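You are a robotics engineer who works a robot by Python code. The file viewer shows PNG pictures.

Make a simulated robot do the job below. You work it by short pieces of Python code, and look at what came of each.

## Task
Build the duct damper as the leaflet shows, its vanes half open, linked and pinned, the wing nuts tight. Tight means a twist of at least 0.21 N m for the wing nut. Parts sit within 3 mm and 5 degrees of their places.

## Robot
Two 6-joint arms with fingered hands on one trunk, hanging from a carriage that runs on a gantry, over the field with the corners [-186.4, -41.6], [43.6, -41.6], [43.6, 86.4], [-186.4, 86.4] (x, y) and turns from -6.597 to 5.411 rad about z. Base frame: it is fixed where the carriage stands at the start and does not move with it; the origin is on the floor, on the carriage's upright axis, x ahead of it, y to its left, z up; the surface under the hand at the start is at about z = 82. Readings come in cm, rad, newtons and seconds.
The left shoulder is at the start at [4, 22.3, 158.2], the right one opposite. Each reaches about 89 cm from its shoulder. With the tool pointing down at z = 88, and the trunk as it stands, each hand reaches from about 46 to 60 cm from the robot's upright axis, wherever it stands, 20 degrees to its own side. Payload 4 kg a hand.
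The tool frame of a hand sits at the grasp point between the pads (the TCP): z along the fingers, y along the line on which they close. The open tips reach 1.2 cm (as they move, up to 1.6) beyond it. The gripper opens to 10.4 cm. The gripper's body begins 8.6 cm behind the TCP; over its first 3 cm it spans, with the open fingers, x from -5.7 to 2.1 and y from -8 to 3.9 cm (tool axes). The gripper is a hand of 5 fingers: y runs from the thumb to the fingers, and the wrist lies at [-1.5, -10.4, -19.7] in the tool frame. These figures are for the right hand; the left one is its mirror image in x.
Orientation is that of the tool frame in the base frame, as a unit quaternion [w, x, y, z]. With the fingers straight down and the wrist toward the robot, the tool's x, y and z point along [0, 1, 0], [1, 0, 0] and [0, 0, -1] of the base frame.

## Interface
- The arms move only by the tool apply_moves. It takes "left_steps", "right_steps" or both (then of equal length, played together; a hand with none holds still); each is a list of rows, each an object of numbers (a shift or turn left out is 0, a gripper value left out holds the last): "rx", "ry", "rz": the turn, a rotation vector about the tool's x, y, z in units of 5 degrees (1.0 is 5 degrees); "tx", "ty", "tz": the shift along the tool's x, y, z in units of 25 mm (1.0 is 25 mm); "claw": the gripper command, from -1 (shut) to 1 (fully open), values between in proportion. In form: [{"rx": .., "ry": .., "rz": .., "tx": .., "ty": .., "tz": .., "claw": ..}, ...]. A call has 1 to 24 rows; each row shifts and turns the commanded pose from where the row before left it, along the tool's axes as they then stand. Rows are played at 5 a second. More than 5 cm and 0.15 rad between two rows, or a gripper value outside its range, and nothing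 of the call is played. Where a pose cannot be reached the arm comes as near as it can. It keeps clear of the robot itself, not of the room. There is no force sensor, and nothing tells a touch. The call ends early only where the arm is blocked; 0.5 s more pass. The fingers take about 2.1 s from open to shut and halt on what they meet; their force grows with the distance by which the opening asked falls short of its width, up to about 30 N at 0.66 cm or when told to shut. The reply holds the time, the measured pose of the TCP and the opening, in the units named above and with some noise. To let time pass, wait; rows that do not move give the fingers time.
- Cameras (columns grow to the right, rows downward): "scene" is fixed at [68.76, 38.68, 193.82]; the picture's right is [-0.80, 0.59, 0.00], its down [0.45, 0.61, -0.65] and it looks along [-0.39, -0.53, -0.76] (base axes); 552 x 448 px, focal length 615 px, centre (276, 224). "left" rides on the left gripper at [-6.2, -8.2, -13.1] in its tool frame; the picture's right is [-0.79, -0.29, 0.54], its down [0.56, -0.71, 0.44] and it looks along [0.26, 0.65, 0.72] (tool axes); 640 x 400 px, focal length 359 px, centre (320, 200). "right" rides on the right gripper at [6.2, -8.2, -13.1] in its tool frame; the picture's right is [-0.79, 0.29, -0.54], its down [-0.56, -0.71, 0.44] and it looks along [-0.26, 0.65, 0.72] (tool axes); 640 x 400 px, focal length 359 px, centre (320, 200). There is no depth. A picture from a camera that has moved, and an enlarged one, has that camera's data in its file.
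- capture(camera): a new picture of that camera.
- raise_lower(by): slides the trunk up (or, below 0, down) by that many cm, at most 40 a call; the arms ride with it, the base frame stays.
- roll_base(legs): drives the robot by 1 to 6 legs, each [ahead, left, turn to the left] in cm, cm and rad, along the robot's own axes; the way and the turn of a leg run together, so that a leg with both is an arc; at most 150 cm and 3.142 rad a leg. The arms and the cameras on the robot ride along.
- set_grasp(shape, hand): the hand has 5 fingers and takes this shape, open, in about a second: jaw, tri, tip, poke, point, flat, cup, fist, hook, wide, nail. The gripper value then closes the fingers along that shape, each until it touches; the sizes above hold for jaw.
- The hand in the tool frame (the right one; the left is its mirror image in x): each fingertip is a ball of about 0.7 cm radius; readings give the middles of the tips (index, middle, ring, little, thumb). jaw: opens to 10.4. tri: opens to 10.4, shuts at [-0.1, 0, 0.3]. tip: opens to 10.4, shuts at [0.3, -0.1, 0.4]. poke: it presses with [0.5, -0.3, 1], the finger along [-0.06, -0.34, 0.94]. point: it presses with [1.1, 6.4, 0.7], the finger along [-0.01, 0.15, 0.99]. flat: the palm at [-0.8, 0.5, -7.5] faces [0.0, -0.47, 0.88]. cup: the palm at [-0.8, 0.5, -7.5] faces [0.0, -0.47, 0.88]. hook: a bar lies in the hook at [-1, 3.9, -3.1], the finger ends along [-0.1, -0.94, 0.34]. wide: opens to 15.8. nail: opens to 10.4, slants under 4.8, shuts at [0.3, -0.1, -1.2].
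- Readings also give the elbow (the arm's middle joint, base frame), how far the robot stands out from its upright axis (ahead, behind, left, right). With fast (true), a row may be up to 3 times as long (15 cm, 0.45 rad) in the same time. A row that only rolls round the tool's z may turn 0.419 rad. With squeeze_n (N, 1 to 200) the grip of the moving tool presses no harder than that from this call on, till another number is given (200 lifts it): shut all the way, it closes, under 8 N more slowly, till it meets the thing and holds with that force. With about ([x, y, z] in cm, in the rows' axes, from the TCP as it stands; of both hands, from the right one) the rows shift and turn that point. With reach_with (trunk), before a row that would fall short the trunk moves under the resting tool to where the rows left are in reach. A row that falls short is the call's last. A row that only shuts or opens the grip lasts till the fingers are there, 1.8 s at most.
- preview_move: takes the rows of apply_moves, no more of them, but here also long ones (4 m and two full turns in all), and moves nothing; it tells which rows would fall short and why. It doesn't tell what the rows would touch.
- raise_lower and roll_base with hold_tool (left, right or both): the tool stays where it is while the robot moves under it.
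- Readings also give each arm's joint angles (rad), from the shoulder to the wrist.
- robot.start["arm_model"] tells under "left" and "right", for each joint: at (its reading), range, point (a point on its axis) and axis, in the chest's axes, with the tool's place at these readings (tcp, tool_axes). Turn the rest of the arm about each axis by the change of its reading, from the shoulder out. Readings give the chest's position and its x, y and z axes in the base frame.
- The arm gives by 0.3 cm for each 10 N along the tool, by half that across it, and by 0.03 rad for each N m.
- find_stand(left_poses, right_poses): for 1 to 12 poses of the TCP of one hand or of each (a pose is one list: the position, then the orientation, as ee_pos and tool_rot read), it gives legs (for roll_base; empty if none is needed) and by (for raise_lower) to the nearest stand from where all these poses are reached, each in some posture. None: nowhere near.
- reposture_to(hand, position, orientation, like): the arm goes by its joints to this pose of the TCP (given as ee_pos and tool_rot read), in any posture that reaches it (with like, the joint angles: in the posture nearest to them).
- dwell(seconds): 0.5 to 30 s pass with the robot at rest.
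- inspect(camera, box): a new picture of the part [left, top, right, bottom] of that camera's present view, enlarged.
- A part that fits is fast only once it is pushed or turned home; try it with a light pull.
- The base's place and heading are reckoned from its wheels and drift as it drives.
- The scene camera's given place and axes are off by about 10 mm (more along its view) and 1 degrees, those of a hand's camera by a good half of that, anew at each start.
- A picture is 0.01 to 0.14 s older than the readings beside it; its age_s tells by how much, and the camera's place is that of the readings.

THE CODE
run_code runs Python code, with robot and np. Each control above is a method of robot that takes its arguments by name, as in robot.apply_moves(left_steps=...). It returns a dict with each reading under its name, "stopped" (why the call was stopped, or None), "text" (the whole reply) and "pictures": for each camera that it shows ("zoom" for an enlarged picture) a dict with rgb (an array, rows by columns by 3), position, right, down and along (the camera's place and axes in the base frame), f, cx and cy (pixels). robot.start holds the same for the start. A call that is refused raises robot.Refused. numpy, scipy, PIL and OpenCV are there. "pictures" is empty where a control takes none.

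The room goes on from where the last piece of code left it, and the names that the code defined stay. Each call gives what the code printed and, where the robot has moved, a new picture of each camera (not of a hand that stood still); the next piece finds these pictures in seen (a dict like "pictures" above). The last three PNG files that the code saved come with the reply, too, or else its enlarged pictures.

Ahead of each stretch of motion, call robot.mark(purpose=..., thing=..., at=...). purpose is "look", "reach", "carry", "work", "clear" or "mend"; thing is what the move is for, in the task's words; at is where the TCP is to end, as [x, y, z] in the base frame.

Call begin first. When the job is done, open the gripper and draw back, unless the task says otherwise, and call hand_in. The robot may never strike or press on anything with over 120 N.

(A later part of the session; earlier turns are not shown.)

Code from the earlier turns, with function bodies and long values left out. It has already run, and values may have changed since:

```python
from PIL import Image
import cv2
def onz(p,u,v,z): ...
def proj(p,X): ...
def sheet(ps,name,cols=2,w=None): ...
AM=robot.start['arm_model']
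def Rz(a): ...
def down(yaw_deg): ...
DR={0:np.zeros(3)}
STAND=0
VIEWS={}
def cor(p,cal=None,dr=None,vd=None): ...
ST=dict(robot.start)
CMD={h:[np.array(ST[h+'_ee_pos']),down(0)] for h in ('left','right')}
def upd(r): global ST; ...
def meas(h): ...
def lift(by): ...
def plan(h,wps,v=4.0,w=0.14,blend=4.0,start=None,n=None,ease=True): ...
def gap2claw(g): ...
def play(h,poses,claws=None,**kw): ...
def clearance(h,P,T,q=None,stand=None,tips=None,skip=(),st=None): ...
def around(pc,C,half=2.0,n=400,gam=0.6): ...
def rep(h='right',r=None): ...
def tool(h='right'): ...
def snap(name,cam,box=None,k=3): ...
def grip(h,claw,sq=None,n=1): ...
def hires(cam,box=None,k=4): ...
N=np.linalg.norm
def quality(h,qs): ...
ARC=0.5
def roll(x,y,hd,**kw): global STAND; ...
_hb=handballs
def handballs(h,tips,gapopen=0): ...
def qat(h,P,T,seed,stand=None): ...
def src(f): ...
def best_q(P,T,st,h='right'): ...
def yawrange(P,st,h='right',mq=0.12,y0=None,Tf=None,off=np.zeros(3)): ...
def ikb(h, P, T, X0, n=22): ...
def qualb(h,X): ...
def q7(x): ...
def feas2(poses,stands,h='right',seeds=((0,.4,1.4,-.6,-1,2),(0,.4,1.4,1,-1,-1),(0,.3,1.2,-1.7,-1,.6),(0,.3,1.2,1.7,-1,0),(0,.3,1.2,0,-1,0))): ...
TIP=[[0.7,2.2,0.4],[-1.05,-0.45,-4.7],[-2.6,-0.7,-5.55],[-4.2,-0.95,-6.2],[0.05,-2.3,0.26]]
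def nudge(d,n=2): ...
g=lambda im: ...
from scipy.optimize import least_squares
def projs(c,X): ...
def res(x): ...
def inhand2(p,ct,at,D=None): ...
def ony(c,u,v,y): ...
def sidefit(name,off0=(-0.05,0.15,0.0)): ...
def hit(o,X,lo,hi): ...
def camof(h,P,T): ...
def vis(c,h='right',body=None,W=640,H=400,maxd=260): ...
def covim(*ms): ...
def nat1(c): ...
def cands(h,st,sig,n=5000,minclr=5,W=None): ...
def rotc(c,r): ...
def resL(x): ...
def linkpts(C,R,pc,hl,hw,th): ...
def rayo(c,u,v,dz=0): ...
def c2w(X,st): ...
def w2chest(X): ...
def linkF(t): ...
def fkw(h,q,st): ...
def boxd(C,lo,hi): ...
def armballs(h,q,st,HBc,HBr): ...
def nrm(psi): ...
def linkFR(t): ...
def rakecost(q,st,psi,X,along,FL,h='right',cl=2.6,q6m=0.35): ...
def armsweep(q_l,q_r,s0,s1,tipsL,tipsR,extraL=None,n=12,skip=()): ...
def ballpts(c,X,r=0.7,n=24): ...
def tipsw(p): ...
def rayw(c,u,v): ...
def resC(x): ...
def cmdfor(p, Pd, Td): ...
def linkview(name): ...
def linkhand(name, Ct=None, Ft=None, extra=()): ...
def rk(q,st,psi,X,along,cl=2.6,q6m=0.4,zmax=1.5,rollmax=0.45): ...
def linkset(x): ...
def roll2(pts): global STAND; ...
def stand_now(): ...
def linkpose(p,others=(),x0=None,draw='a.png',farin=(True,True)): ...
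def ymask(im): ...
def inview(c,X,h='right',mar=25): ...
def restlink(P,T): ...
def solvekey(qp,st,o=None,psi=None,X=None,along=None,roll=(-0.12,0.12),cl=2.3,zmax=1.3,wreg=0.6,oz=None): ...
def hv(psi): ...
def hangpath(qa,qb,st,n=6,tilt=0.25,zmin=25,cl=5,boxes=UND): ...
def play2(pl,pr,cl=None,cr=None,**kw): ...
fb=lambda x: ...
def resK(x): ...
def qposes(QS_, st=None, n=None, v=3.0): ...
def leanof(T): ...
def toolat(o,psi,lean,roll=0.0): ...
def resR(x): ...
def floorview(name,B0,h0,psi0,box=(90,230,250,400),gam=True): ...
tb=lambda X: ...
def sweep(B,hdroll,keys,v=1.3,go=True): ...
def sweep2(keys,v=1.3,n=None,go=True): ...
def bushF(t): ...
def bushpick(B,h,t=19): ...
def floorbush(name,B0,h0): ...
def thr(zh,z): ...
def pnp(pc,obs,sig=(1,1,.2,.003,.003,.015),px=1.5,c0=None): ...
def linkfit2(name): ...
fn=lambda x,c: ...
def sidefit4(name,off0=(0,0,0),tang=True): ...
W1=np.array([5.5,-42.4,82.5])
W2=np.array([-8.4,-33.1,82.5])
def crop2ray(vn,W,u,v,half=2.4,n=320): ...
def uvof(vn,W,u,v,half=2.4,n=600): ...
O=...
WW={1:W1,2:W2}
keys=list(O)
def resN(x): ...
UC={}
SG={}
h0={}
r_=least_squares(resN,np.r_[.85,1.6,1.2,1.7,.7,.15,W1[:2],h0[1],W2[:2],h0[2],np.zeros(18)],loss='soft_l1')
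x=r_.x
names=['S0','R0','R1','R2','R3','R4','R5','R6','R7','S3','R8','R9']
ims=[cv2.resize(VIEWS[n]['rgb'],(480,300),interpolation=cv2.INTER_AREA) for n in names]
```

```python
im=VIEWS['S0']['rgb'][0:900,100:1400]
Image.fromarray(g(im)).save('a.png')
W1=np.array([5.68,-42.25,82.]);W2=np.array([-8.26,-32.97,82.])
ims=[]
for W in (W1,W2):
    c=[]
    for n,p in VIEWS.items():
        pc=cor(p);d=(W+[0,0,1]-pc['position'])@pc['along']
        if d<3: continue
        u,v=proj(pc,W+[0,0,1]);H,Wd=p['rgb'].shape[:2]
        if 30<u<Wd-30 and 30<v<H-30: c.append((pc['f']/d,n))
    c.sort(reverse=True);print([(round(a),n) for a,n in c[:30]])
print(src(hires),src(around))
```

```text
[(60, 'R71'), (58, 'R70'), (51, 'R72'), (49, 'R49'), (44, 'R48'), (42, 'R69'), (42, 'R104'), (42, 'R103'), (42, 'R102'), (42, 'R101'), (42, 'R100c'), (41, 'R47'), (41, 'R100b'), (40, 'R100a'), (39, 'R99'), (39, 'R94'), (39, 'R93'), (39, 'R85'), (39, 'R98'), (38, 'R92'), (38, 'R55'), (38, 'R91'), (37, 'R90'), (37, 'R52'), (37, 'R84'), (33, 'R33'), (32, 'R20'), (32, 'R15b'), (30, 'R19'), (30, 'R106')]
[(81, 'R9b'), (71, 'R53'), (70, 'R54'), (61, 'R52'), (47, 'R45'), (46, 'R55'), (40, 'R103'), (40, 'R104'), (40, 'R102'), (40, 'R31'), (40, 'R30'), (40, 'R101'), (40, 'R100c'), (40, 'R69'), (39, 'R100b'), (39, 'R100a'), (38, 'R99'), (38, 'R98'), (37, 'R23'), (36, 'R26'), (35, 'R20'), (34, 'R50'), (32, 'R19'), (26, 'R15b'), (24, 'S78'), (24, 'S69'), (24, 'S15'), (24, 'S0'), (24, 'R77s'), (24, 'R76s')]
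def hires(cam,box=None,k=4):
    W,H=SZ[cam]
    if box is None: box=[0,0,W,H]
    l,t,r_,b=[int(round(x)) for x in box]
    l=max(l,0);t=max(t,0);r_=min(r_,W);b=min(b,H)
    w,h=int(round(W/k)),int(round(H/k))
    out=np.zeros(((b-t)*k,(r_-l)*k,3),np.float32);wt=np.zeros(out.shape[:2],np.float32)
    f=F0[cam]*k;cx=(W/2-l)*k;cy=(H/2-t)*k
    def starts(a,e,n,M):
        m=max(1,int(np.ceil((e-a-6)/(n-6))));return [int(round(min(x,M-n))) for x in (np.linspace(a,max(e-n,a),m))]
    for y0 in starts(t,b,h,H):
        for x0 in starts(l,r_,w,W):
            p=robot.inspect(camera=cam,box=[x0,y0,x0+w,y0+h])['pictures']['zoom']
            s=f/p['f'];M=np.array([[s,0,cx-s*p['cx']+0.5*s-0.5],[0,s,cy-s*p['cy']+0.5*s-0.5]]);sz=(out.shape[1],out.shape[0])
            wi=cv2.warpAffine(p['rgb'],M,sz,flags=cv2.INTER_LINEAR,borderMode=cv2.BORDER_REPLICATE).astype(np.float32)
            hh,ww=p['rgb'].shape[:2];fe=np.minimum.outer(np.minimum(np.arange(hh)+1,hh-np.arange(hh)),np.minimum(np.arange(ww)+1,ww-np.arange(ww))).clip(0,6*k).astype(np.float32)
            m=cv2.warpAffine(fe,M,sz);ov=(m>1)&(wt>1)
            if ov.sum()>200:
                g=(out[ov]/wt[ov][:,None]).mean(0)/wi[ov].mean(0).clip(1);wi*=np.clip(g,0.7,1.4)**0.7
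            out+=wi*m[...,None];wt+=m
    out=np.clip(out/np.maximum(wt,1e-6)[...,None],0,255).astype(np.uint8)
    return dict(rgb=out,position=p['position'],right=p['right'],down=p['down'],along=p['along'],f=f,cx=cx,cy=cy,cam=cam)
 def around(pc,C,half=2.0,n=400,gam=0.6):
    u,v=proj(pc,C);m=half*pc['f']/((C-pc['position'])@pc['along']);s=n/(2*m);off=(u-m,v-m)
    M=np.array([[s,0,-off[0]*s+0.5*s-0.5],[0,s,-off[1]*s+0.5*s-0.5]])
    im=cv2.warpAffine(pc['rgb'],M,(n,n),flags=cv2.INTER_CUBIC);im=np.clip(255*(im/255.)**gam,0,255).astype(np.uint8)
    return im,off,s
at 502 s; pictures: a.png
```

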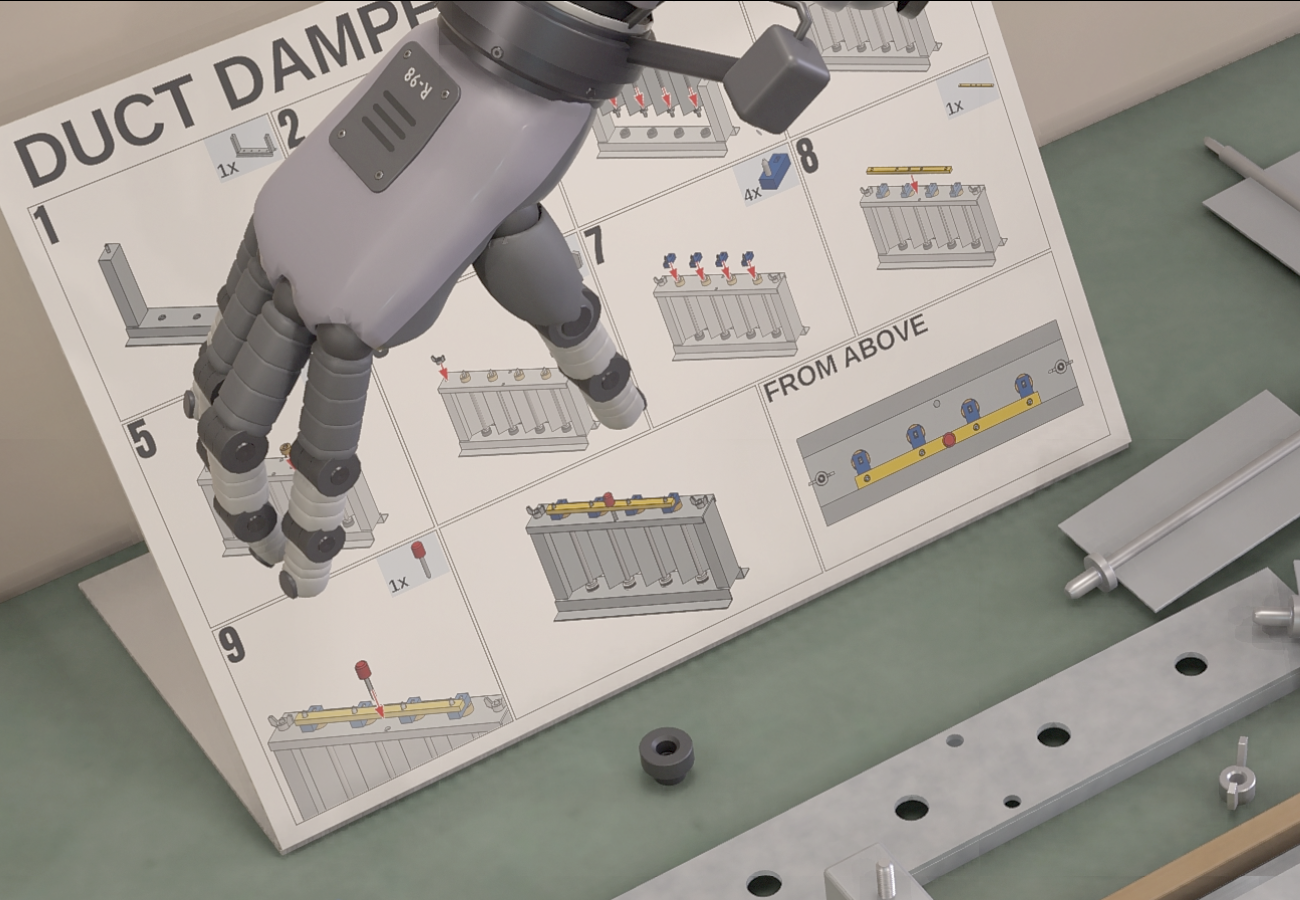

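```python
ims=[]
for n in ['R71','R70','R49','R69']: ims.append(around(cor(VIEWS[n]),W1+[0,0,.9],2.4,400)[0])
for n in ['R53','R54','R52','R55']: ims.append(around(cor(VIEWS[n]),W2+[0,0,.9],2.4,400)[0])
sL=np.array([-3.29,-33.40,100.19]);sR=np.array([27.51,-33.35,100.19])
for W in (sL,sR):
    c=[]
    for n,p in VIEWS.items():
        pc=cor(p);d=(W-pc['position'])@pc['along']
        if d<3: continue
        u,v=proj(pc,W);H,Wd=p['rgb'].shape[:2]
        if 30<u<Wd-30 and 30<v<H-30: c.append((pc['f']/d,n))
    c.sort(reverse=True);print([(round(a),n) for a,n in c[:20]])
    for a,n in c[:2]: ims.append(around(cor(VIEWS[n]),W-[0,0,.6],2.4,400)[0])
sheet(ims,'a.png',4)
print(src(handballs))
```

```text
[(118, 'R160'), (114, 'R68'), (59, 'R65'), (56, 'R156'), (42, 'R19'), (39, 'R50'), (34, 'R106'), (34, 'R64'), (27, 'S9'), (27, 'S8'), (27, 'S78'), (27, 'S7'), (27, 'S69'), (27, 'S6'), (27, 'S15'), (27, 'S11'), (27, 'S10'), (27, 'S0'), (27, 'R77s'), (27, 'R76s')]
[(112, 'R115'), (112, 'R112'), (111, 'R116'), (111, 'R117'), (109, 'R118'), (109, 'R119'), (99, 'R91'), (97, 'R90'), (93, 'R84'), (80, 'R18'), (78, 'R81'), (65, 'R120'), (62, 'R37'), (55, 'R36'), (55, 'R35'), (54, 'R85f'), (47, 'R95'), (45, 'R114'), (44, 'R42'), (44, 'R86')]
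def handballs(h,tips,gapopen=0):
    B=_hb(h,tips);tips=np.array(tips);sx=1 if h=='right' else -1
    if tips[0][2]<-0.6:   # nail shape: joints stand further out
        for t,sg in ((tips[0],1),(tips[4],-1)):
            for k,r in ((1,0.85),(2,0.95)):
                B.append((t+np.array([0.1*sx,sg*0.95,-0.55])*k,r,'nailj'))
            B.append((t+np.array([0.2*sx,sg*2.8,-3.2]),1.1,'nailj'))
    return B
at 502 s; pictures: a.png
```

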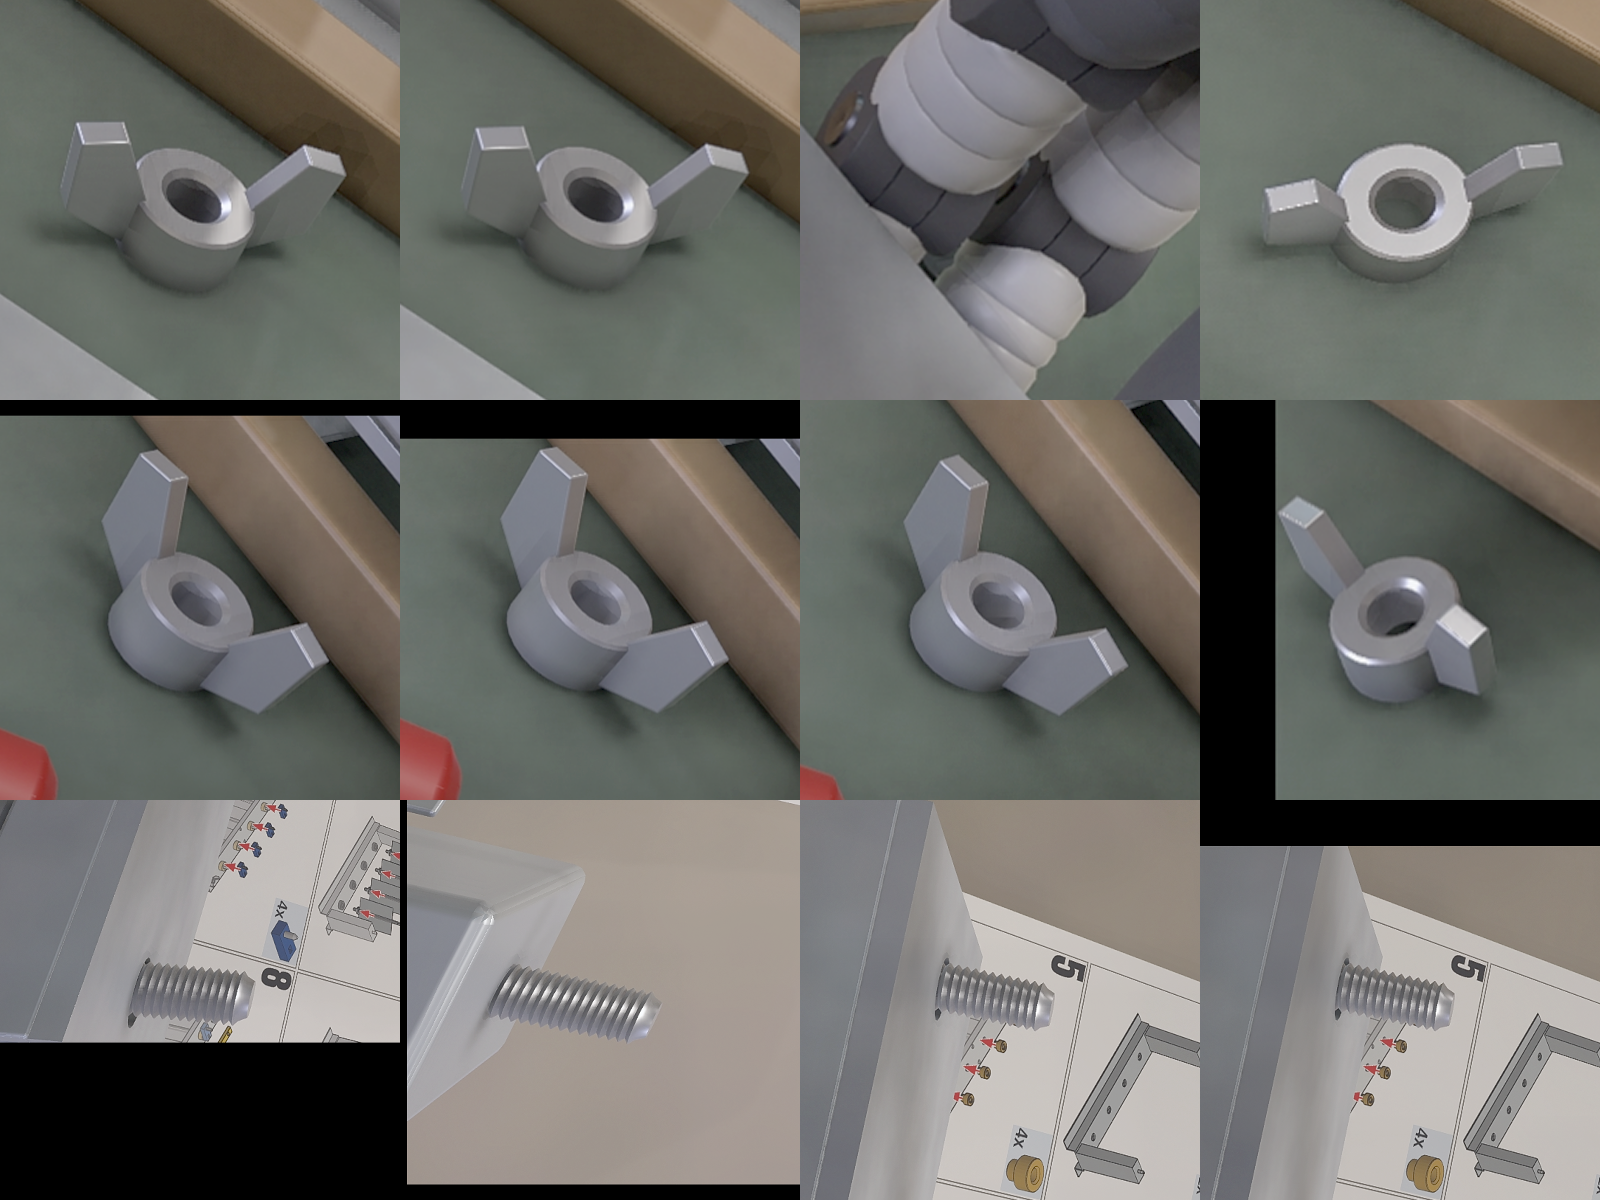

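```python
ims=[]
for n,W in (('R160',sL),('R68',sL),('R115',sR),('R91',sR)):
    pc=cor(VIEWS[n]);C=W-[0,0,.6];im,off,s=around(pc,C,1.1,700)
    a=proj(pc,C+[0,0,.5])-proj(pc,C-[0,0,.5]);ang=np.degrees(np.arctan2(a[0],-a[1]))
    M=cv2.getRotationMatrix2D((350,350),ang,1);ims.append(cv2.warpAffine(im,M,(700,700),flags=cv2.INTER_CUBIC))
    d=C-pc['position'];print(n,'elev',np.degrees(np.arcsin(-d[2]/N(d))),'dist',N(d),'az',np.degrees(np.arctan2(d[1],d[0])))
sheet(ims,'a.png',2)
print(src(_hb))
print(AM['right'])
```

```text
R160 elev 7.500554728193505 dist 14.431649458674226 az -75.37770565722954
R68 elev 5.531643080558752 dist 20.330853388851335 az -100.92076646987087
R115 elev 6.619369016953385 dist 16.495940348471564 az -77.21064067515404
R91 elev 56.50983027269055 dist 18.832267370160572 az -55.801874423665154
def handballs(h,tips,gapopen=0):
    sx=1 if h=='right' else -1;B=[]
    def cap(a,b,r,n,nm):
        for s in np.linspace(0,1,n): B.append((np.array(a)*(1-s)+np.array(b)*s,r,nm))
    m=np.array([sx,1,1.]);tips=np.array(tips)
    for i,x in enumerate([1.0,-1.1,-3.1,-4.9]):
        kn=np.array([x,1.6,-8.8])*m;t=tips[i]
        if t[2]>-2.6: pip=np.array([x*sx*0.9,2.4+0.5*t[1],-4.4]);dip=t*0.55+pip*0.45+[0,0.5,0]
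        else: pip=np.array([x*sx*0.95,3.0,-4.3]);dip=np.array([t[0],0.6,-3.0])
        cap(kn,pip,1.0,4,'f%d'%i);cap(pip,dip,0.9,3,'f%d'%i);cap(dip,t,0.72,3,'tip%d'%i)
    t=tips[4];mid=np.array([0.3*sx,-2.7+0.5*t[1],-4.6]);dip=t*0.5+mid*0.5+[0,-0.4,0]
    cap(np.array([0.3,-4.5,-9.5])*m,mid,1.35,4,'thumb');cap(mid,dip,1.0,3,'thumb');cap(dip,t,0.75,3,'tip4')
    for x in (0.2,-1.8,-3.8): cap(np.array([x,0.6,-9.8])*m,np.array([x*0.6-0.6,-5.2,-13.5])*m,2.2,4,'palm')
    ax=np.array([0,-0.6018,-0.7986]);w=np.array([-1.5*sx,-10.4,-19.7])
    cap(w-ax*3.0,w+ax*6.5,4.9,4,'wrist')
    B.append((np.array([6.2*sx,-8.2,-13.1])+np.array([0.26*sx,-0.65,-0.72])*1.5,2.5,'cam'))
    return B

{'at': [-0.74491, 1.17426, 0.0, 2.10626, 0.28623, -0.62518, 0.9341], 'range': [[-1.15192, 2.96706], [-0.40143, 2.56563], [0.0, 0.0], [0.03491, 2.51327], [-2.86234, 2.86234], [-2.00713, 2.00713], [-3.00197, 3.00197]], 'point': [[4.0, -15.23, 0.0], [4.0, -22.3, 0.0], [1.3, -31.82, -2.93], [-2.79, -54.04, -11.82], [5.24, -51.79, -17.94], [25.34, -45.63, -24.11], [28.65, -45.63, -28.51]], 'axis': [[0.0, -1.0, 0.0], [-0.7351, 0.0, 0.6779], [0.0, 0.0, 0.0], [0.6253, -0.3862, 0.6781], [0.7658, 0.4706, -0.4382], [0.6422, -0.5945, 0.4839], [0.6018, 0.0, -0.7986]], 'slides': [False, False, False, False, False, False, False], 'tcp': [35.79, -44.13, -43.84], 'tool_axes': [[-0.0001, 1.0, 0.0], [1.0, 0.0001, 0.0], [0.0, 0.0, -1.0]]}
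at 502 s; pictures: a.png
```

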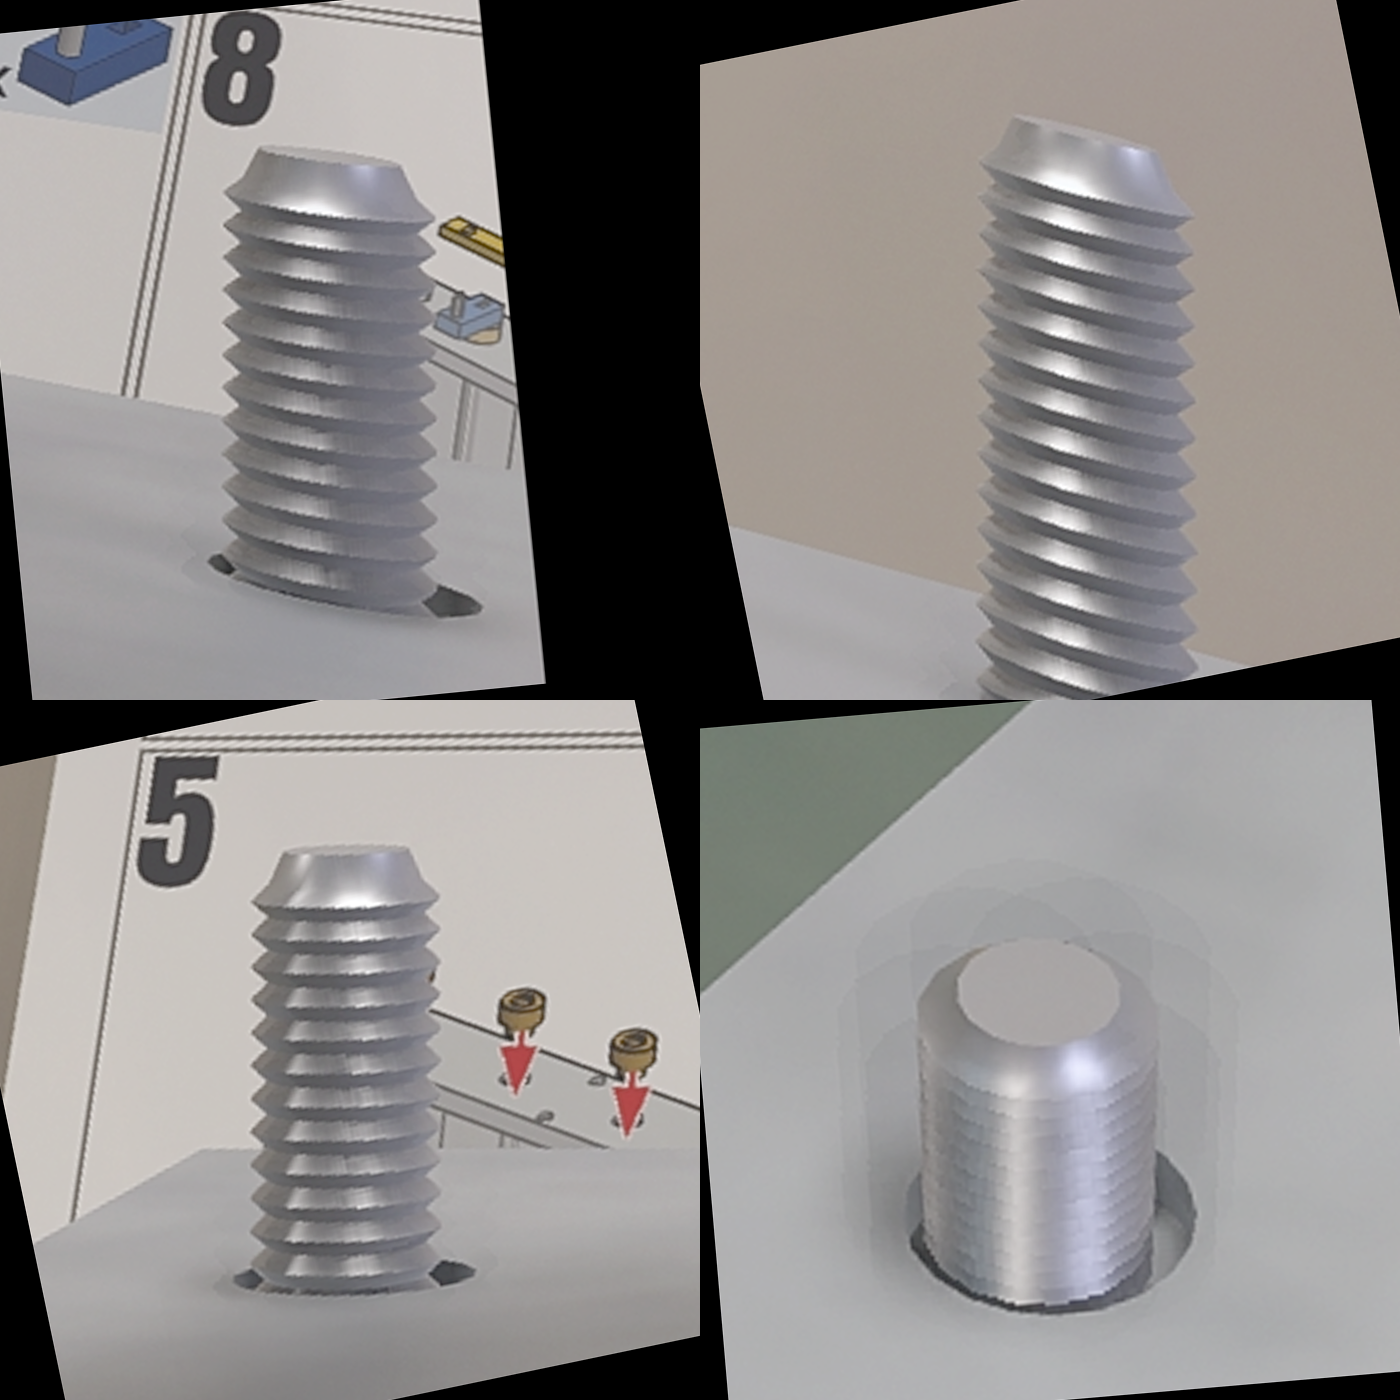

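```python
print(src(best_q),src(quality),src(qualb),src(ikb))
print(ST['robot stands out'] if 'robot stands out' in ST else [k for k in ST])
TPO=np.array([0.37,-0.03,0.33])
for st in [(21.07,7.98,-1.79,z) for z in (150,156,162)]:
    print(st,[yawrange(s+[0,0,1.1],st,y0=-90,off=TPO) for s in (sL,sR)],[yawrange(s+[0,0,1.1],st,'left',y0=-90,off=TPO*[-1,1,1]) for s in (sL,sR)])
print(yawrange(W2+[0,0,1.25],stand_now(),y0=-98,off=TPO))
```

```text
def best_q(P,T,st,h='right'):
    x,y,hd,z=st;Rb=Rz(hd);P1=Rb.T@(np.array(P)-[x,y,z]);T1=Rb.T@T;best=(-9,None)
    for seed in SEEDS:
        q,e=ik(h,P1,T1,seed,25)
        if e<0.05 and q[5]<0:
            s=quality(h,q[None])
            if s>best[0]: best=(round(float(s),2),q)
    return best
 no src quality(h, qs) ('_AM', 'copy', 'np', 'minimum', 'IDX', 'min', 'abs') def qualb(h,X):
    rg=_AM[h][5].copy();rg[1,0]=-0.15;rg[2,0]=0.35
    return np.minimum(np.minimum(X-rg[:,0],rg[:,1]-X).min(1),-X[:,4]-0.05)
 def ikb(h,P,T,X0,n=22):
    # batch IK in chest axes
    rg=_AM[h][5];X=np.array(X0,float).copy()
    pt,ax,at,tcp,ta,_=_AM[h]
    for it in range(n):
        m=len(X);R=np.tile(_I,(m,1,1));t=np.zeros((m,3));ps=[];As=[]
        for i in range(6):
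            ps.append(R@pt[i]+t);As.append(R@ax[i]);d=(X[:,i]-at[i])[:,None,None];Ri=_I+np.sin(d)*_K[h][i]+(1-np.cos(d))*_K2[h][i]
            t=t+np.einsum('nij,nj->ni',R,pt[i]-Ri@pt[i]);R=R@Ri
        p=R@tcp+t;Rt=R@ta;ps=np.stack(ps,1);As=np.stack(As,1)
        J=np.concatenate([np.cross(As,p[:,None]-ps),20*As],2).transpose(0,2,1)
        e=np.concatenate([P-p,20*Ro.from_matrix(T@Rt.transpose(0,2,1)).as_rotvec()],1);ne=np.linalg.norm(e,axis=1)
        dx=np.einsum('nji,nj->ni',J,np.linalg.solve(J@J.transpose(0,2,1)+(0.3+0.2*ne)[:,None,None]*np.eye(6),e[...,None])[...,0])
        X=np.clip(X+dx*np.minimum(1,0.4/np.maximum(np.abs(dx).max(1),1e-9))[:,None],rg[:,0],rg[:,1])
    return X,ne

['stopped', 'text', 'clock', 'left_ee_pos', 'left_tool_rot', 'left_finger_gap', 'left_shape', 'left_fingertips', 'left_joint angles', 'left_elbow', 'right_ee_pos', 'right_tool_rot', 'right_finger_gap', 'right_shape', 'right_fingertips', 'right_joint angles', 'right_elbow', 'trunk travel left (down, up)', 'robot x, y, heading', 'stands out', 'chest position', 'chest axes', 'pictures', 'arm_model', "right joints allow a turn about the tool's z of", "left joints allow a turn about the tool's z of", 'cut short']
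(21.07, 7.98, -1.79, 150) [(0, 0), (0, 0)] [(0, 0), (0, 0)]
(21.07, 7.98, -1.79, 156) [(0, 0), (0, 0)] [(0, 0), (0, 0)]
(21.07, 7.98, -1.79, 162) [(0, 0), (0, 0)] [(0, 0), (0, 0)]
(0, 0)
at 502 s; pictures: none, as the robot has not moved
```

```python
def track(poses,stands,h='right',X0=None):
    # follow a pose sequence for many stands; returns quality and joints per pose
    S=np.array(stands,float);c,s=np.cos(S[:,2]),np.sin(S[:,2]);Rb=np.zeros((len(S),3,3));Rb[:,0,0]=c;Rb[:,0,1]=-s;Rb[:,1,0]=s;Rb[:,1,1]=c;Rb[:,2,2]=1
    Q=[];XX=[];X=X0
    for i,(P,T) in enumerate(poses):
        if X is None:
            q_,x_=feas2([(P,T)],stands,h);X=x_[:,0];Q.append(q_[:,0]);XX.append(X);continue
        Pc=np.einsum('nji,nj->ni',Rb,P-S[:,[0,1,3]]);Tc=Rb.transpose(0,2,1)@T
        Xn,e=ikb(h,Pc,Tc,X,n=12);q=np.where((e<0.05)&(np.abs(Xn-X).max(1)<0.8),qualb(h,Xn),-9);X=Xn;Q.append(q);XX.append(X)
    return np.array(Q).T,np.array(XX).transpose(1,0,2)
def vpose(X,yaw,off=TPO): T=down(yaw);return np.array(X,float)-T@off,T
st=stand_now()
for nm,X,zs in (('W2',W2+[0,0,1.25],(135,141,147)),('sL',sL+[0,0,1.1],(150,156,162))):
  for z in zs:
    ys=np.arange(-270,91,15);Q,Xq=feas2([vpose(X,y) for y in ys],[(st[0],st[1],st[2],z)])
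    print(nm,z,[(int(y),round(float(q),2)) for y,q in zip(ys,Q[0]) if q>-1])
print(qat('right',*vpose(W2+[0,0,1.25],-98),[0,0.3,0,1.2,0,-1,0.5]))
```

```text
W2 135 [(-240, -0.17), (-225, -0.2), (-210, -0.23), (-195, -0.25), (-150, -0.25), (-135, -0.22), (-120, -0.17), (-105, -0.1), (-90, -0.01), (-75, 0.08), (-60, 0.15), (-45, 0.2), (-30, 0.22), (-15, 0.22), (0, 0.14), (15, 0.02)]
W2 141 [(-255, -0.1), (-240, -0.13), (-225, -0.16), (-210, -0.19), (-195, -0.2), (-180, -0.21), (-165, -0.2), (-150, -0.18), (-135, -0.16), (-120, -0.11), (-105, -0.06), (-90, 0.01), (-75, 0.09), (-60, 0.15), (-45, 0.19), (-30, 0.21), (-15, 0.21), (0, 0.19), (15, 0.16), (30, 0.12), (45, 0.07), (60, 0.03), (75, -0.02)]
W2 147 [(-225, -0.13), (-210, -0.15), (-195, -0.15), (-180, -0.15), (-165, -0.14), (-150, -0.12), (-135, -0.1), (-120, -0.07), (-105, -0.02), (-90, 0.04), (-75, 0.1), (-60, 0.15), (-45, 0.19), (-30, 0.21), (-15, 0.2), (0, 0.18), (15, 0.15)]
sL 150 [(-90, -0.21), (-75, -0.11), (-60, -0.03), (-45, 0.04), (-30, 0.08), (-15, 0.09), (0, 0.06)]
sL 156 [(-255, -0.2), (-240, -0.23), (-105, -0.22), (-90, -0.15), (-75, -0.07), (-60, 0.0), (-45, 0.06), (-30, 0.09), (-15, 0.1), (0, 0.08), (15, 0.06), (30, 0.02), (45, -0.02)]
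sL 162 [(-240, -0.19), (-225, -0.22), (-210, -0.24), (-150, -0.25), (-135, -0.23), (-120, -0.2), (-105, -0.16), (-90, -0.1), (-75, -0.03), (-60, 0.03), (-45, 0.07), (-30, 0.1), (-15, 0.1), (0, 0.09), (15, 0.07), (30, 0.03), (45, -0.0)]
[-0.05 -0.17  0.    1.61 -0.11 -0.92 -0.11]
at 502 s; pictures: none, as the robot has not moved
```

```python
import time;t0=time.time()
grid=[(x,y,hd) for x in np.arange(-40,44,5) for y in np.arange(-15,36,5) for hd in np.arange(-2.0,0.7,0.2)]
def bestz(pose,zs,h='right',G=None):
    G=grid if G is None else G
    Q=np.stack([feas2([pose],[g_+(z,) for g_ in G],h)[0][:,0] for z in zs],1);return Q.max(1),np.array(zs)[Q.argmax(1)]
qW2,zW2=bestz(vpose(W2+[0,0,1.25],-98),(138,144,150))
qW1,zW1=bestz(vpose(W1+[0,0,1.25],35.6),(138,144,150))
print(len(grid),time.time()-t0,(qW2>0.15).sum(),(qW1>0.15).sum(),((qW1>0.15)&(qW2>0.15)).sum())
ok=np.where((qW1>0.1)&(qW2>0.1))[0];G=[grid[i] for i in ok]
ys=np.arange(-270,181,15)
def ranges(X,G,z,h='right',mq=0.08):
    Q,_=feas2([vpose(X,y) for y in ys],[g_+(z,) for g_ in G],h);out=[]
    for q in Q:
        b=(0,0,0);i=0
        while i<len(ys):
            if q[i]>mq:
                j=i
                while j+1<len(ys) and q[j+1]>mq: j+=1
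                if ys[j]-ys[i]>b[0]: b=(int(ys[j]-ys[i]),int(ys[i]),int(ys[j]))
                i=j
            i+=1
        out.append(b)
    return out
print(len(G),time.time()-t0)
for i in ok[np.argsort(-np.minimum(qW1,qW2)[ok])][:40]: print(np.round(grid[i],1),'%.2f %d %.2f %d'%(qW2[i],zW2[i],qW1[i],zW1[i]))
```

```text
2618 11.716722249984741 718 746 329
406 11.717139959335327
[-5.  25.  -0.4] 0.59 150 0.64 138
[-30.  20.  -0.] 0.59 144 0.64 138
[-15.   25.   -0.2] 0.59 150 0.59 138
[-35.   15.    0.2] 0.58 144 0.67 138
[-10.   25.   -0.4] 0.62 144 0.55 138
[ 5.  20.  -0.6] 0.55 150 0.67 138
[-40.   15.    0.2] 0.54 144 0.66 138
[-20.   20.   -0.2] 0.54 138 0.83 138
[ 0.  20.  -0.6] 0.54 144 0.61 138
[-25.   20.   -0.2] 0.54 138 0.68 138
[ 5.  25.  -0.6] 0.62 150 0.53 138
[-5.  20.  -0.6] 0.53 138 0.56 138
[-25.  20.  -0.] 0.53 144 0.78 138
[-30.   20.    0.2] 0.55 150 0.52 138
[10.  25.  -0.6] 0.52 150 0.55 138
[-20.  20.  -0.] 0.51 150 0.66 138
[-40.   10.    0.4] 0.51 150 0.60 144
[-10.   25.   -0.2] 0.51 150 0.66 138
[-20.  25.  -0.] 0.53 150 0.51 138
[-10.   20.   -0.4] 0.51 144 0.77 138
[ 0.  25.  -0.4] 0.51 150 0.68 138
[ 0.  25.  -0.6] 0.63 144 0.51 138
[-15.   20.   -0.4] 0.50 138 0.70 138
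[-5.  20.  -0.4] 0.50 150 0.86 138
[-30.   15.    0.2] 0.50 150 0.67 144
[ 5.  15.  -0.8] 0.50 138 0.54 144
[15.  15.  -0.8] 0.49 150 0.57 138
[-15.   20.   -0.2] 0.49 150 0.92 138
[15. 10. -1.] 0.48 144 0.50 150
[-35.   20.    0.2] 0.61 150 0.48 138
[-25.  15.  -0.] 0.48 144 0.79 144
[10.  15.  -0.8] 0.48 150 0.55 144
[-10.   20.   -0.2] 0.47 150 0.73 138
[ 5.  15.  -0.6] 0.47 150 0.81 138
[15.  20.  -0.8] 0.49 150 0.46 138
[10.  20.  -0.6] 0.46 150 0.73 138
[-30.  15.  -0.] 0.45 144 0.84 138
[-40.   10.    0.2] 0.45 144 0.68 138
[10. 15. -1.] 0.48 138 0.45 144
[-35.   10.    0.2] 0.45 144 0.65 144
at 502 s; pictures: none, as the robot has not moved
```

```python
t0=time.time()
ok=np.where((qW1>0.2)&(qW2>0.2))[0];G=[grid[i] for i in ok]
RL={z:ranges(sL+[0,0,1.1],G,z) for z in (162,)};print(time.time()-t0)
RR={z:ranges(sR+[0,0,1.1],G,z) for z in (162,)};print(time.time()-t0)
sc=[min(RL[162][k][0],RR[162][k][0])+0.01*(RL[162][k][0]+RR[162][k][0]) for k in range(len(G))]
for k in np.argsort(sc)[::-1][:45]: i=ok[k];print(np.round(G[k],1),'%.2f %d %.2f %d'%(qW2[i],zW2[i],qW1[i],zW1[i]),RL[162][k],RR[162][k])
```

```text
2.486391067504883
8.440715551376343
[-10.   10.   -0.2] 0.31 144 0.80 150 (300, -165, 135) (270, -165, 105)
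[10.  25.  -0.6] 0.52 150 0.55 138 (315, -210, 105) (210, -165, 45)
[20.  20.  -0.8] 0.37 150 0.48 138 (315, -210, 105) (195, -90, 105)
[30. 20. -1.] 0.36 144 0.22 138 (315, -240, 75) (195, -90, 105)
[-15.   10.   -0.2] 0.30 138 0.81 150 (285, -150, 135) (195, -120, 75)
[-5.  20.  -0.4] 0.50 150 0.86 138 (300, -180, 120) (180, -135, 45)
[ 5.  25.  -0.6] 0.62 150 0.53 138 (315, -210, 105) (165, -135, 30)
[15.  15.  -0.8] 0.49 150 0.57 138 (300, -195, 105) (165, -45, 120)
[-15.   15.   -0.2] 0.43 144 0.90 144 (285, -150, 135) (165, -120, 45)
[15.  25.  -0.8] 0.56 144 0.22 138 (315, -225, 90) (150, -105, 45)
[30. 15. -1.] 0.34 144 0.35 138 (315, -225, 90) (150, -75, 75)
[-5.  25.  -0.4] 0.59 150 0.64 138 (315, -195, 120) (150, -120, 30)
[25. 15. -1.] 0.43 144 0.42 144 (300, -210, 90) (150, -45, 105)
[-35.    0.    0.4] 0.27 138 0.34 150 (300, -120, 180) (150, -90, 60)
[35.  15.  -1.2] 0.43 138 0.23 138 (300, -240, 60) (150, -60, 90)
[-5.  15.  -0.4] 0.40 144 0.92 144 (285, -165, 120) (150, -75, 75)
[ 0.  25.  -0.4] 0.51 150 0.68 138 (150, -195, -45) (195, -150, 45)
[-30.    0.    0.4] 0.21 138 0.25 150 (150, -135, 15) (195, -120, 75)
[-25.   10.    0.2] 0.36 150 0.60 150 (150, -150, 0) (180, -120, 60)
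[ 0.  10.  -0.4] 0.34 150 0.84 150 (150, -15, 135) (180, -45, 135)
[-5.  10.  -0.2] 0.31 150 0.70 150 (135, -165, -30) (315, -180, 135)
[25.  20.  -0.8] 0.26 144 0.48 138 (135, -210, -75) (315, -210, 105)
[20.  25.  -0.6] 0.26 150 0.42 138 (135, -210, -75) (315, -210, 105)
[15.  20.  -0.8] 0.49 150 0.46 138 (315, -210, 105) (135, -60, 75)
[15.  20.  -0.6] 0.37 150 0.77 138 (135, -195, -60) (315, -195, 120)
[ 5.  20.  -0.4] 0.35 150 0.72 144 (135, -180, -45) (300, -195, 105)
[ 5.  15.  -0.4] 0.30 150 0.71 144 (135, -180, -45) (300, -180, 120)
[25. 20. -1.] 0.50 144 0.31 138 (300, -225, 75) (135, -60, 75)
[-15.   20.   -0.2] 0.49 150 0.92 138 (300, -165, 135) (135, -105, 30)
[-10.   20.   -0.4] 0.51 144 0.77 138 (285, -165, 120) (135, -105, 30)
[-5.  15.  -0.2] 0.34 150 0.69 150 (135, -165, -30) (285, -180, 105)
[-25.  10.  -0.] 0.37 138 0.71 150 (285, -150, 135) (135, -90, 45)
[ 5.  15.  -0.6] 0.47 150 0.81 138 (285, -180, 105) (135, -45, 90)
[ 5.  10.  -0.6] 0.37 150 0.85 144 (285, -180, 105) (135, -15, 120)
[ 5.  20.  -0.6] 0.55 150 0.67 138 (285, -180, 105) (135, -75, 60)
[-30.    5.    0.2] 0.31 138 0.55 150 (285, -135, 150) (135, -90, 45)
[-20.   10.   -0.2] 0.24 138 0.87 138 (270, -150, 120) (135, -90, 45)
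[15.  25.  -0.6] 0.40 150 0.52 138 (135, -210, -75) (255, -195, 60)
[-15.  10.  -0.] 0.30 150 0.63 150 (135, -150, -15) (255, -165, 90)
[ 0.  20.  -0.4] 0.45 150 0.85 138 (135, -180, -45) (240, -165, 75)
[-5.  20.  -0.2] 0.36 150 0.73 144 (135, 15, 150) (240, -165, 75)
[-10.   15.   -0.2] 0.41 150 0.77 144 (135, -165, -30) (225, -150, 75)
[-15.  15.  -0.] 0.39 150 0.60 150 (135, -150, -15) (225, -150, 75)
[10.  20.  -0.6] 0.46 150 0.73 138 (135, -195, -60) (210, -120, 90)
[-5.  25.  -0.2] 0.40 150 0.68 138 (135, -180, -45) (195, -150, 45)
at 502 s; pictures: none, as the robot has not moved
```

```python
t0=time.time()
G=[(x,y,hd) for x in np.arange(0,31,3.) for y in np.arange(12,29,2.) for hd in np.arange(-1.0,-0.35,0.1)]
a2,z2=bestz(vpose(W2+[0,0,1.25],-98),(138,144,150),G=G);a1,z1=bestz(vpose(W1+[0,0,1.25],35.6),(138,144,150),G=G)
ok=np.where((a1>0.25)&(a2>0.25))[0];G2=[G[i] for i in ok];print(len(G2))
ys=np.arange(-240,136,15)
res=[]
RLz={z:ranges(sL+[0,0,1.1],G2,z,mq=0.1) for z in (156,159,162)};RRz={z:ranges(sR+[0,0,1.1],G2,z,mq=0.1) for z in (156,159,162)}
for k in range(len(G2)):
    bl=max((RLz[z][k],z) for z in RLz);br=max((RRz[z][k],z) for z in RRz);res.append((min(bl[0][0],br[0][0])+.01*(bl[0][0]+br[0][0]),k,bl,br))
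for s,k,bl,br in sorted(res)[::-1][:30]: i=ok[k];print(np.round(G2[k],1),'%.2f %d %.2f %d'%(a2[i],z2[i],a1[i],z1[i]),bl,br)
print(time.time()-t0)
```

```text
372
[15.  26.  -0.7] 0.43 144 0.26 138 ((300, -210, 90), 162) ((285, -210, 75), 156)
[ 9.  24.  -0.6] 0.55 150 0.58 138 ((300, -195, 105), 162) ((285, -195, 90), 156)
[ 3.  22.  -0.5] 0.51 150 0.75 138 ((300, -180, 120), 162) ((285, -195, 90), 156)
[15.  24.  -0.7] 0.44 150 0.48 138 ((315, -210, 105), 162) ((270, -195, 75), 159)
[21.  24.  -0.8] 0.42 144 0.30 138 ((315, -225, 90), 162) ((255, -195, 60), 162)
[ 9.  26.  -0.6] 0.53 150 0.47 138 ((315, -210, 105), 162) ((255, -180, 75), 156)
[ 3.  24.  -0.5] 0.55 150 0.67 138 ((315, -195, 120), 162) ((255, -180, 75), 156)
[ 9.  22.  -0.6] 0.51 150 0.65 138 ((315, -195, 120), 162) ((240, -180, 60), 162)
[12.  26.  -0.7] 0.50 144 0.30 138 ((300, -210, 90), 162) ((240, -180, 60), 156)
[ 0.  22.  -0.5] 0.56 150 0.71 138 ((300, -180, 120), 162) ((240, -165, 75), 156)
[ 6.  26.  -0.6] 0.60 150 0.46 138 ((315, -210, 105), 162) ((225, -165, 60), 156)
[ 3.  26.  -0.5] 0.58 150 0.55 138 ((315, -195, 120), 162) ((225, -165, 60), 156)
[ 6.  24.  -0.6] 0.60 150 0.56 138 ((300, -195, 105), 162) ((225, -165, 60), 159)
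[ 0.  24.  -0.5] 0.59 150 0.65 138 ((300, -180, 120), 162) ((225, -165, 60), 156)
[27.  20.  -0.9] 0.37 144 0.36 138 ((315, -225, 90), 162) ((210, -105, 105), 162)
[ 3.  28.  -0.5] 0.61 150 0.29 138 ((300, -195, 105), 162) ((210, -165, 45), 156)
[18.  24.  -0.8] 0.48 144 0.37 138 ((315, -225, 90), 162) ((195, -90, 105), 156)
[ 0.  26.  -0.5] 0.62 150 0.53 138 ((315, -195, 120), 162) ((195, -150, 45), 156)
[24.  22.  -0.9] 0.46 144 0.35 138 ((300, -225, 75), 162) ((195, -90, 105), 159)
[21.  22.  -0.8] 0.37 144 0.42 138 ((300, -210, 90), 162) ((195, -105, 90), 159)
[18.  22.  -0.8] 0.43 144 0.43 138 ((300, -210, 90), 162) ((195, -90, 105), 159)
[12.  20.  -0.7] 0.53 150 0.58 138 ((300, -195, 105), 162) ((195, -75, 120), 159)
[ 3.  26.  -0.6] 0.61 150 0.44 138 ((300, -195, 105), 162) ((195, -150, 45), 156)
[ 3.  20.  -0.5] 0.49 150 0.82 138 ((300, -180, 120), 162) ((195, -105, 90), 159)
[24.  20.  -0.9] 0.42 144 0.37 138 ((315, -225, 90), 162) ((180, -75, 105), 162)
[12.  24.  -0.7] 0.51 150 0.48 138 ((315, -210, 105), 162) ((180, -90, 90), 156)
[24.  18.  -0.9] 0.37 144 0.41 138 ((300, -210, 90), 162) ((180, -75, 105), 162)
[ 6.  22.  -0.6] 0.56 150 0.62 138 ((300, -195, 105), 162) ((180, -90, 90), 156)
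[ 3.  18.  -0.5] 0.46 150 0.89 138 ((300, -180, 120), 162) ((180, -75, 105), 159)
[ 3.  16.  -0.5] 0.43 150 0.86 144 ((300, -180, 120), 162) ((180, -60, 120), 159)
38.62274742126465
at 502 s; pictures: none, as the robot has not moved
```

```python
s0=stand_now();s1=(10.,24.,-0.62,s0[3]);print(s0,DR[STAND],ARC)
ql=np.array(ST['left_joint angles']);qr=np.array(ST['right_joint angles'])
def arcstands(s0,s1,n=10):
    dh=s1[2]-s0[2];d=Rz(-s0[2]-ARC*dh)@np.array([s1[0]-s0[0],s1[1]-s0[1],0])
    if abs(dh)>1e-3: d=d*(dh/2)/np.sin(dh/2)
    out=[s0];p=np.array([s0[0],s0[1],0.])
    for i in range(n):
        p=p+Rz(s0[2]+dh*(i+.5)/n)@d/n;out.append((p[0],p[1],s0[2]+dh*(i+1)/n,s0[3]))
    return out
SS=arcstands(s0,s1);print(np.round(SS[-1],2),np.round(SS[5],2))
for st in SS[::2]:
    P,T,_=fkw('left',ql,st);print(P,clearance('left',P,T,ql,st,TIP)[:1])
for H,yaw in (((-3,-20,102),-30),((-3,-20,98),-45),((-6,-20,95),-45),((-8,-22,92),-60),((-8,-24,90),-60),((-10,-26,88),-70)):
    Q,X=feas2([(np.array(H,float),down(yaw))],SS);print(H,yaw,Q[:,0].round(2),X[0,0].round(2),X[-1,0].round(2))
print(qat('right',*vpose(W2+[0,0,1.25],-98),[0,0.3,0,1.2,0,-1,0.5],s1))
```

```text
(21.05, 7.97, -1.7941399604114152, 141.08) [-0.   -0.04  0.  ] 0.5
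[  9.99  24.01  -0.62 141.08] [ 17.95  17.66  -1.21 141.08]
[ 41.79 -36.11 101.03] [(10.1, 'toprail', 'f3')]
[ 50.93 -25.99 101.03] [(16.1, 'rack', 'tip0')]
[ 57.46 -14.02 101.03] [(17.6, 'table', 'tip0')]
[ 61.03  -0.86 101.03] [(23.7, 'table', 'tip0')]
[ 61.44  12.76 101.03] [(34.3, 'table', 'f3')]
[ 58.66  26.11 101.03] [(45.3, 'table', 'f3')]
(-3, -20, 102) -30 [ 0.05  0.07  0.05  0.1  -9.   -9.   -9.   -9.   -9.   -9.   -9.  ] [-0.12  0.04  2.41  0.71 -1.95 -0.87] [-1.15  0.82  2.5  -0.82 -0.85  1.37]
(-3, -20, 98) -45 [ 0.1   0.13  0.1   0.09  0.09  0.14 -9.   -9.   -9.   -9.   -9.  ] [-0.24 -0.05  2.36  0.5  -1.74 -0.85] [-1.15  1.32  2.36 -0.94 -1.13  2.16]
(-6, -20, 95) -45 [ 0.24  0.22  0.2   0.19  0.2   0.14 -9.   -9.   -9.   -9.   -9.  ] [-0.27  0.13  2.27  0.64 -1.57 -0.81] [-1.15  1.07  2.29 -1.25 -1.06  2.25]
(-8, -22, 92) -60 [ 0.25  0.33  0.31  0.31  0.31  0.32  0.13 -9.   -9.   -9.   -9.  ] [-0.27  0.1   2.16  0.5  -1.38 -0.66] [-1.15  1.4   2.13 -0.97 -1.14  2.61]
(-8, -24, 90) -60 [ 0.21  0.35  0.41  0.4   0.4   0.41  0.28  0.1  -9.   -9.   -9.  ] [-0.22  0.06  2.06  0.48 -1.34 -0.71] [-1.15  1.41  1.97 -0.96 -0.92  2.67]
(-10, -26, 88) -70 [ 0.21  0.33  0.46  0.51  0.51  0.51  0.37  0.22  0.05 -9.   -9.  ] [-0.19  0.06  1.95  0.4  -1.22 -0.58] [-1.15  1.44  1.93 -0.88 -1.04  2.85]
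[-0.87  0.77  0.    1.71 -0.24 -0.8   1.88]
at 502 s; pictures: none, as the robot has not moved
```

```python
for H,yaw in (((-13,-32,90),-60),((-13,-32,90),-75),((-12,-30,90),-60),((-11,-31,89),-70),((-11,-33,89),-70),((-12,-33,91),-70),((-12,-33,89),-50)):
    Q,X=feas2([(np.array(H,float),down(yaw))],SS);print(H,yaw,Q[:,0].round(2),X[0,0].round(2),X[-1,0].round(2),clearance('right',np.array(H,float),down(yaw),q7(X[0,0]),s0,TIP)[:2])
print(meas('right'),CMD['right'])
```

```text
(-13, -32, 90) -60 [ 0.3   0.44  0.59  0.64  0.62  0.55  0.33 -9.   -9.   -9.   -9.  ] [ 0.04  0.15  1.79  0.57 -1.33 -0.71] [-1.15  1.11  1.61 -1.3  -0.51  2.8 ] [(5.0, 'postL', 'f0'), (5.4, 'toprail', 'f0')]
(-13, -32, 90) -75 [ 0.23  0.36  0.5   0.61  0.6   0.6   0.43  0.18 -9.   -9.   -9.  ] [-0.01  0.08  1.83  0.37 -1.24 -0.48] [-1.15  1.45  1.75 -0.84 -0.73  2.94] [(5.7, 'postL', 'f0'), (5.9, 'toprail', 'f0')]
(-12, -30, 90) -60 [ 0.29  0.43  0.58  0.58  0.56  0.54  0.33 -9.   -9.   -9.   -9.  ] [-0.02  0.14  1.86  0.56 -1.34 -0.7 ] [-1.15  1.5   1.72 -1.09 -0.73  2.98] [(4.0, 'postL', 'f0'), (4.5, 'toprail', 'f0')]
(-11, -31, 89) -70 [ 0.2   0.33  0.46  0.6   0.59  0.59  0.47  0.28  0.01 -9.   -9.  ] [-0.04  0.05  1.84  0.39 -1.25 -0.58] [-1.15  1.47  1.76 -0.91 -0.74  2.92] [(3.4, 'postL', 'f0'), (3.8, 'toprail', 'palm')]
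(-11, -33, 89) -70 [ 0.18  0.31  0.44  0.58  0.64  0.64  0.54  0.35  0.09 -9.   -9.  ] [ 0.02  0.03  1.78  0.38 -1.25 -0.58] [-1.15  1.43  1.67 -0.9  -0.6   2.89] [(3.5, 'postL', 'f0'), (3.8, 'toprail', 'palm')]
(-12, -33, 91) -70 [ 0.21  0.35  0.5   0.61  0.59  0.59  0.45  0.14 -9.   -9.   -9.  ] [ 0.03  0.06  1.83  0.4  -1.3  -0.55] [-1.15  1.49  1.74 -0.93 -0.71  2.96] [(4.5, 'postL', 'f0'), (4.6, 'toprail', 'f0')]
(-12, -33, 89) -50 [ 0.29  0.43  0.57  0.71  0.7   0.62  0.38  0.12 -9.   -9.   -9.  ] [ 0.11  0.14  1.7   0.64 -1.39 -0.89] [-1.15  1.6   1.52 -1.32 -0.8   3.  ] [(3.5, 'postL', 'f0'), (4.4, 'toprail', 'f0')]
(array([  1.74, -33.28, 100.56]), array([[ 0.2 ,  0.97,  0.16],
       [ 0.37,  0.07, -0.93],
       [-0.91,  0.24, -0.34]])) [array([  2.03, -33.14, 100.08]), array([[ 0.19,  0.97,  0.17],
       [ 0.38,  0.09, -0.92],
       [-0.91,  0.24, -0.35]])]
at 502 s; pictures: none, as the robot has not moved
```

```python
s0=stand_now();tl=ST['left_fingertips'];tr=ST['right_fingertips']
sA=(s0[0],s0[1],s0[2],150.);SS=arcstands(sA,(10.,24.,-0.62,150.))
print([armsweep(ql,qr,a,b,tl,tr,n=2)[0] for a,b in zip(SS[:-1],SS[1:])][:6])
robot.mark(purpose='clear',thing='brass bush on vane 4',at=[1.7,-33.3,109.5])
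lift(150-s0[3])
robot.mark(purpose='reach',thing='wing nut',at=[-8.6,-32.9,83.6])
roll(10,24,-0.62);rep();rep('left')
p=snap('S165','scene',[0,0,552,448],2);Image.fromarray(g(p['rgb'])).save('a.png')
```

```text
[(6.9, 'shaft4', 'right', 'tip4', np.float64(0.0)), (6.8, 'shaft3', 'right', 'tip4', np.float64(1.0)), (6.8, 'shaft3', 'right', 'tip4', np.float64(0.0)), (6.9, 'shaft2', 'right', 'tip4', np.float64(0.0)), (7.5, 'shaft2', 'right', 'tip4', np.float64(0.0)), (7.8, 'shaft1', 'right', 'tip4', np.float64(0.0))]
stand 13 [  9.91  24.1   -0.62 149.83] [10.05, 24.02, -0.614]
right t 506.9 P [ 40.64  -9.53 109.46] dP [-0.03 -0.21  0.46] dR [ 0.02 -0.4  -0.95] gap 2.6 q [-0.24  0.11  0.    2.07  1.36 -1.03 -2.34]
left t 506.9 P [ 58.68  26.34 110.03] dP [-0.52 -0.19  0.37] dR [-0.25 -0.46 -0.91] gap 3.59 q [-0.1   0.23  0.    2.27  0.19 -1.71  0.48]
at 507 s; pictures: scene, right, left, a.png
```

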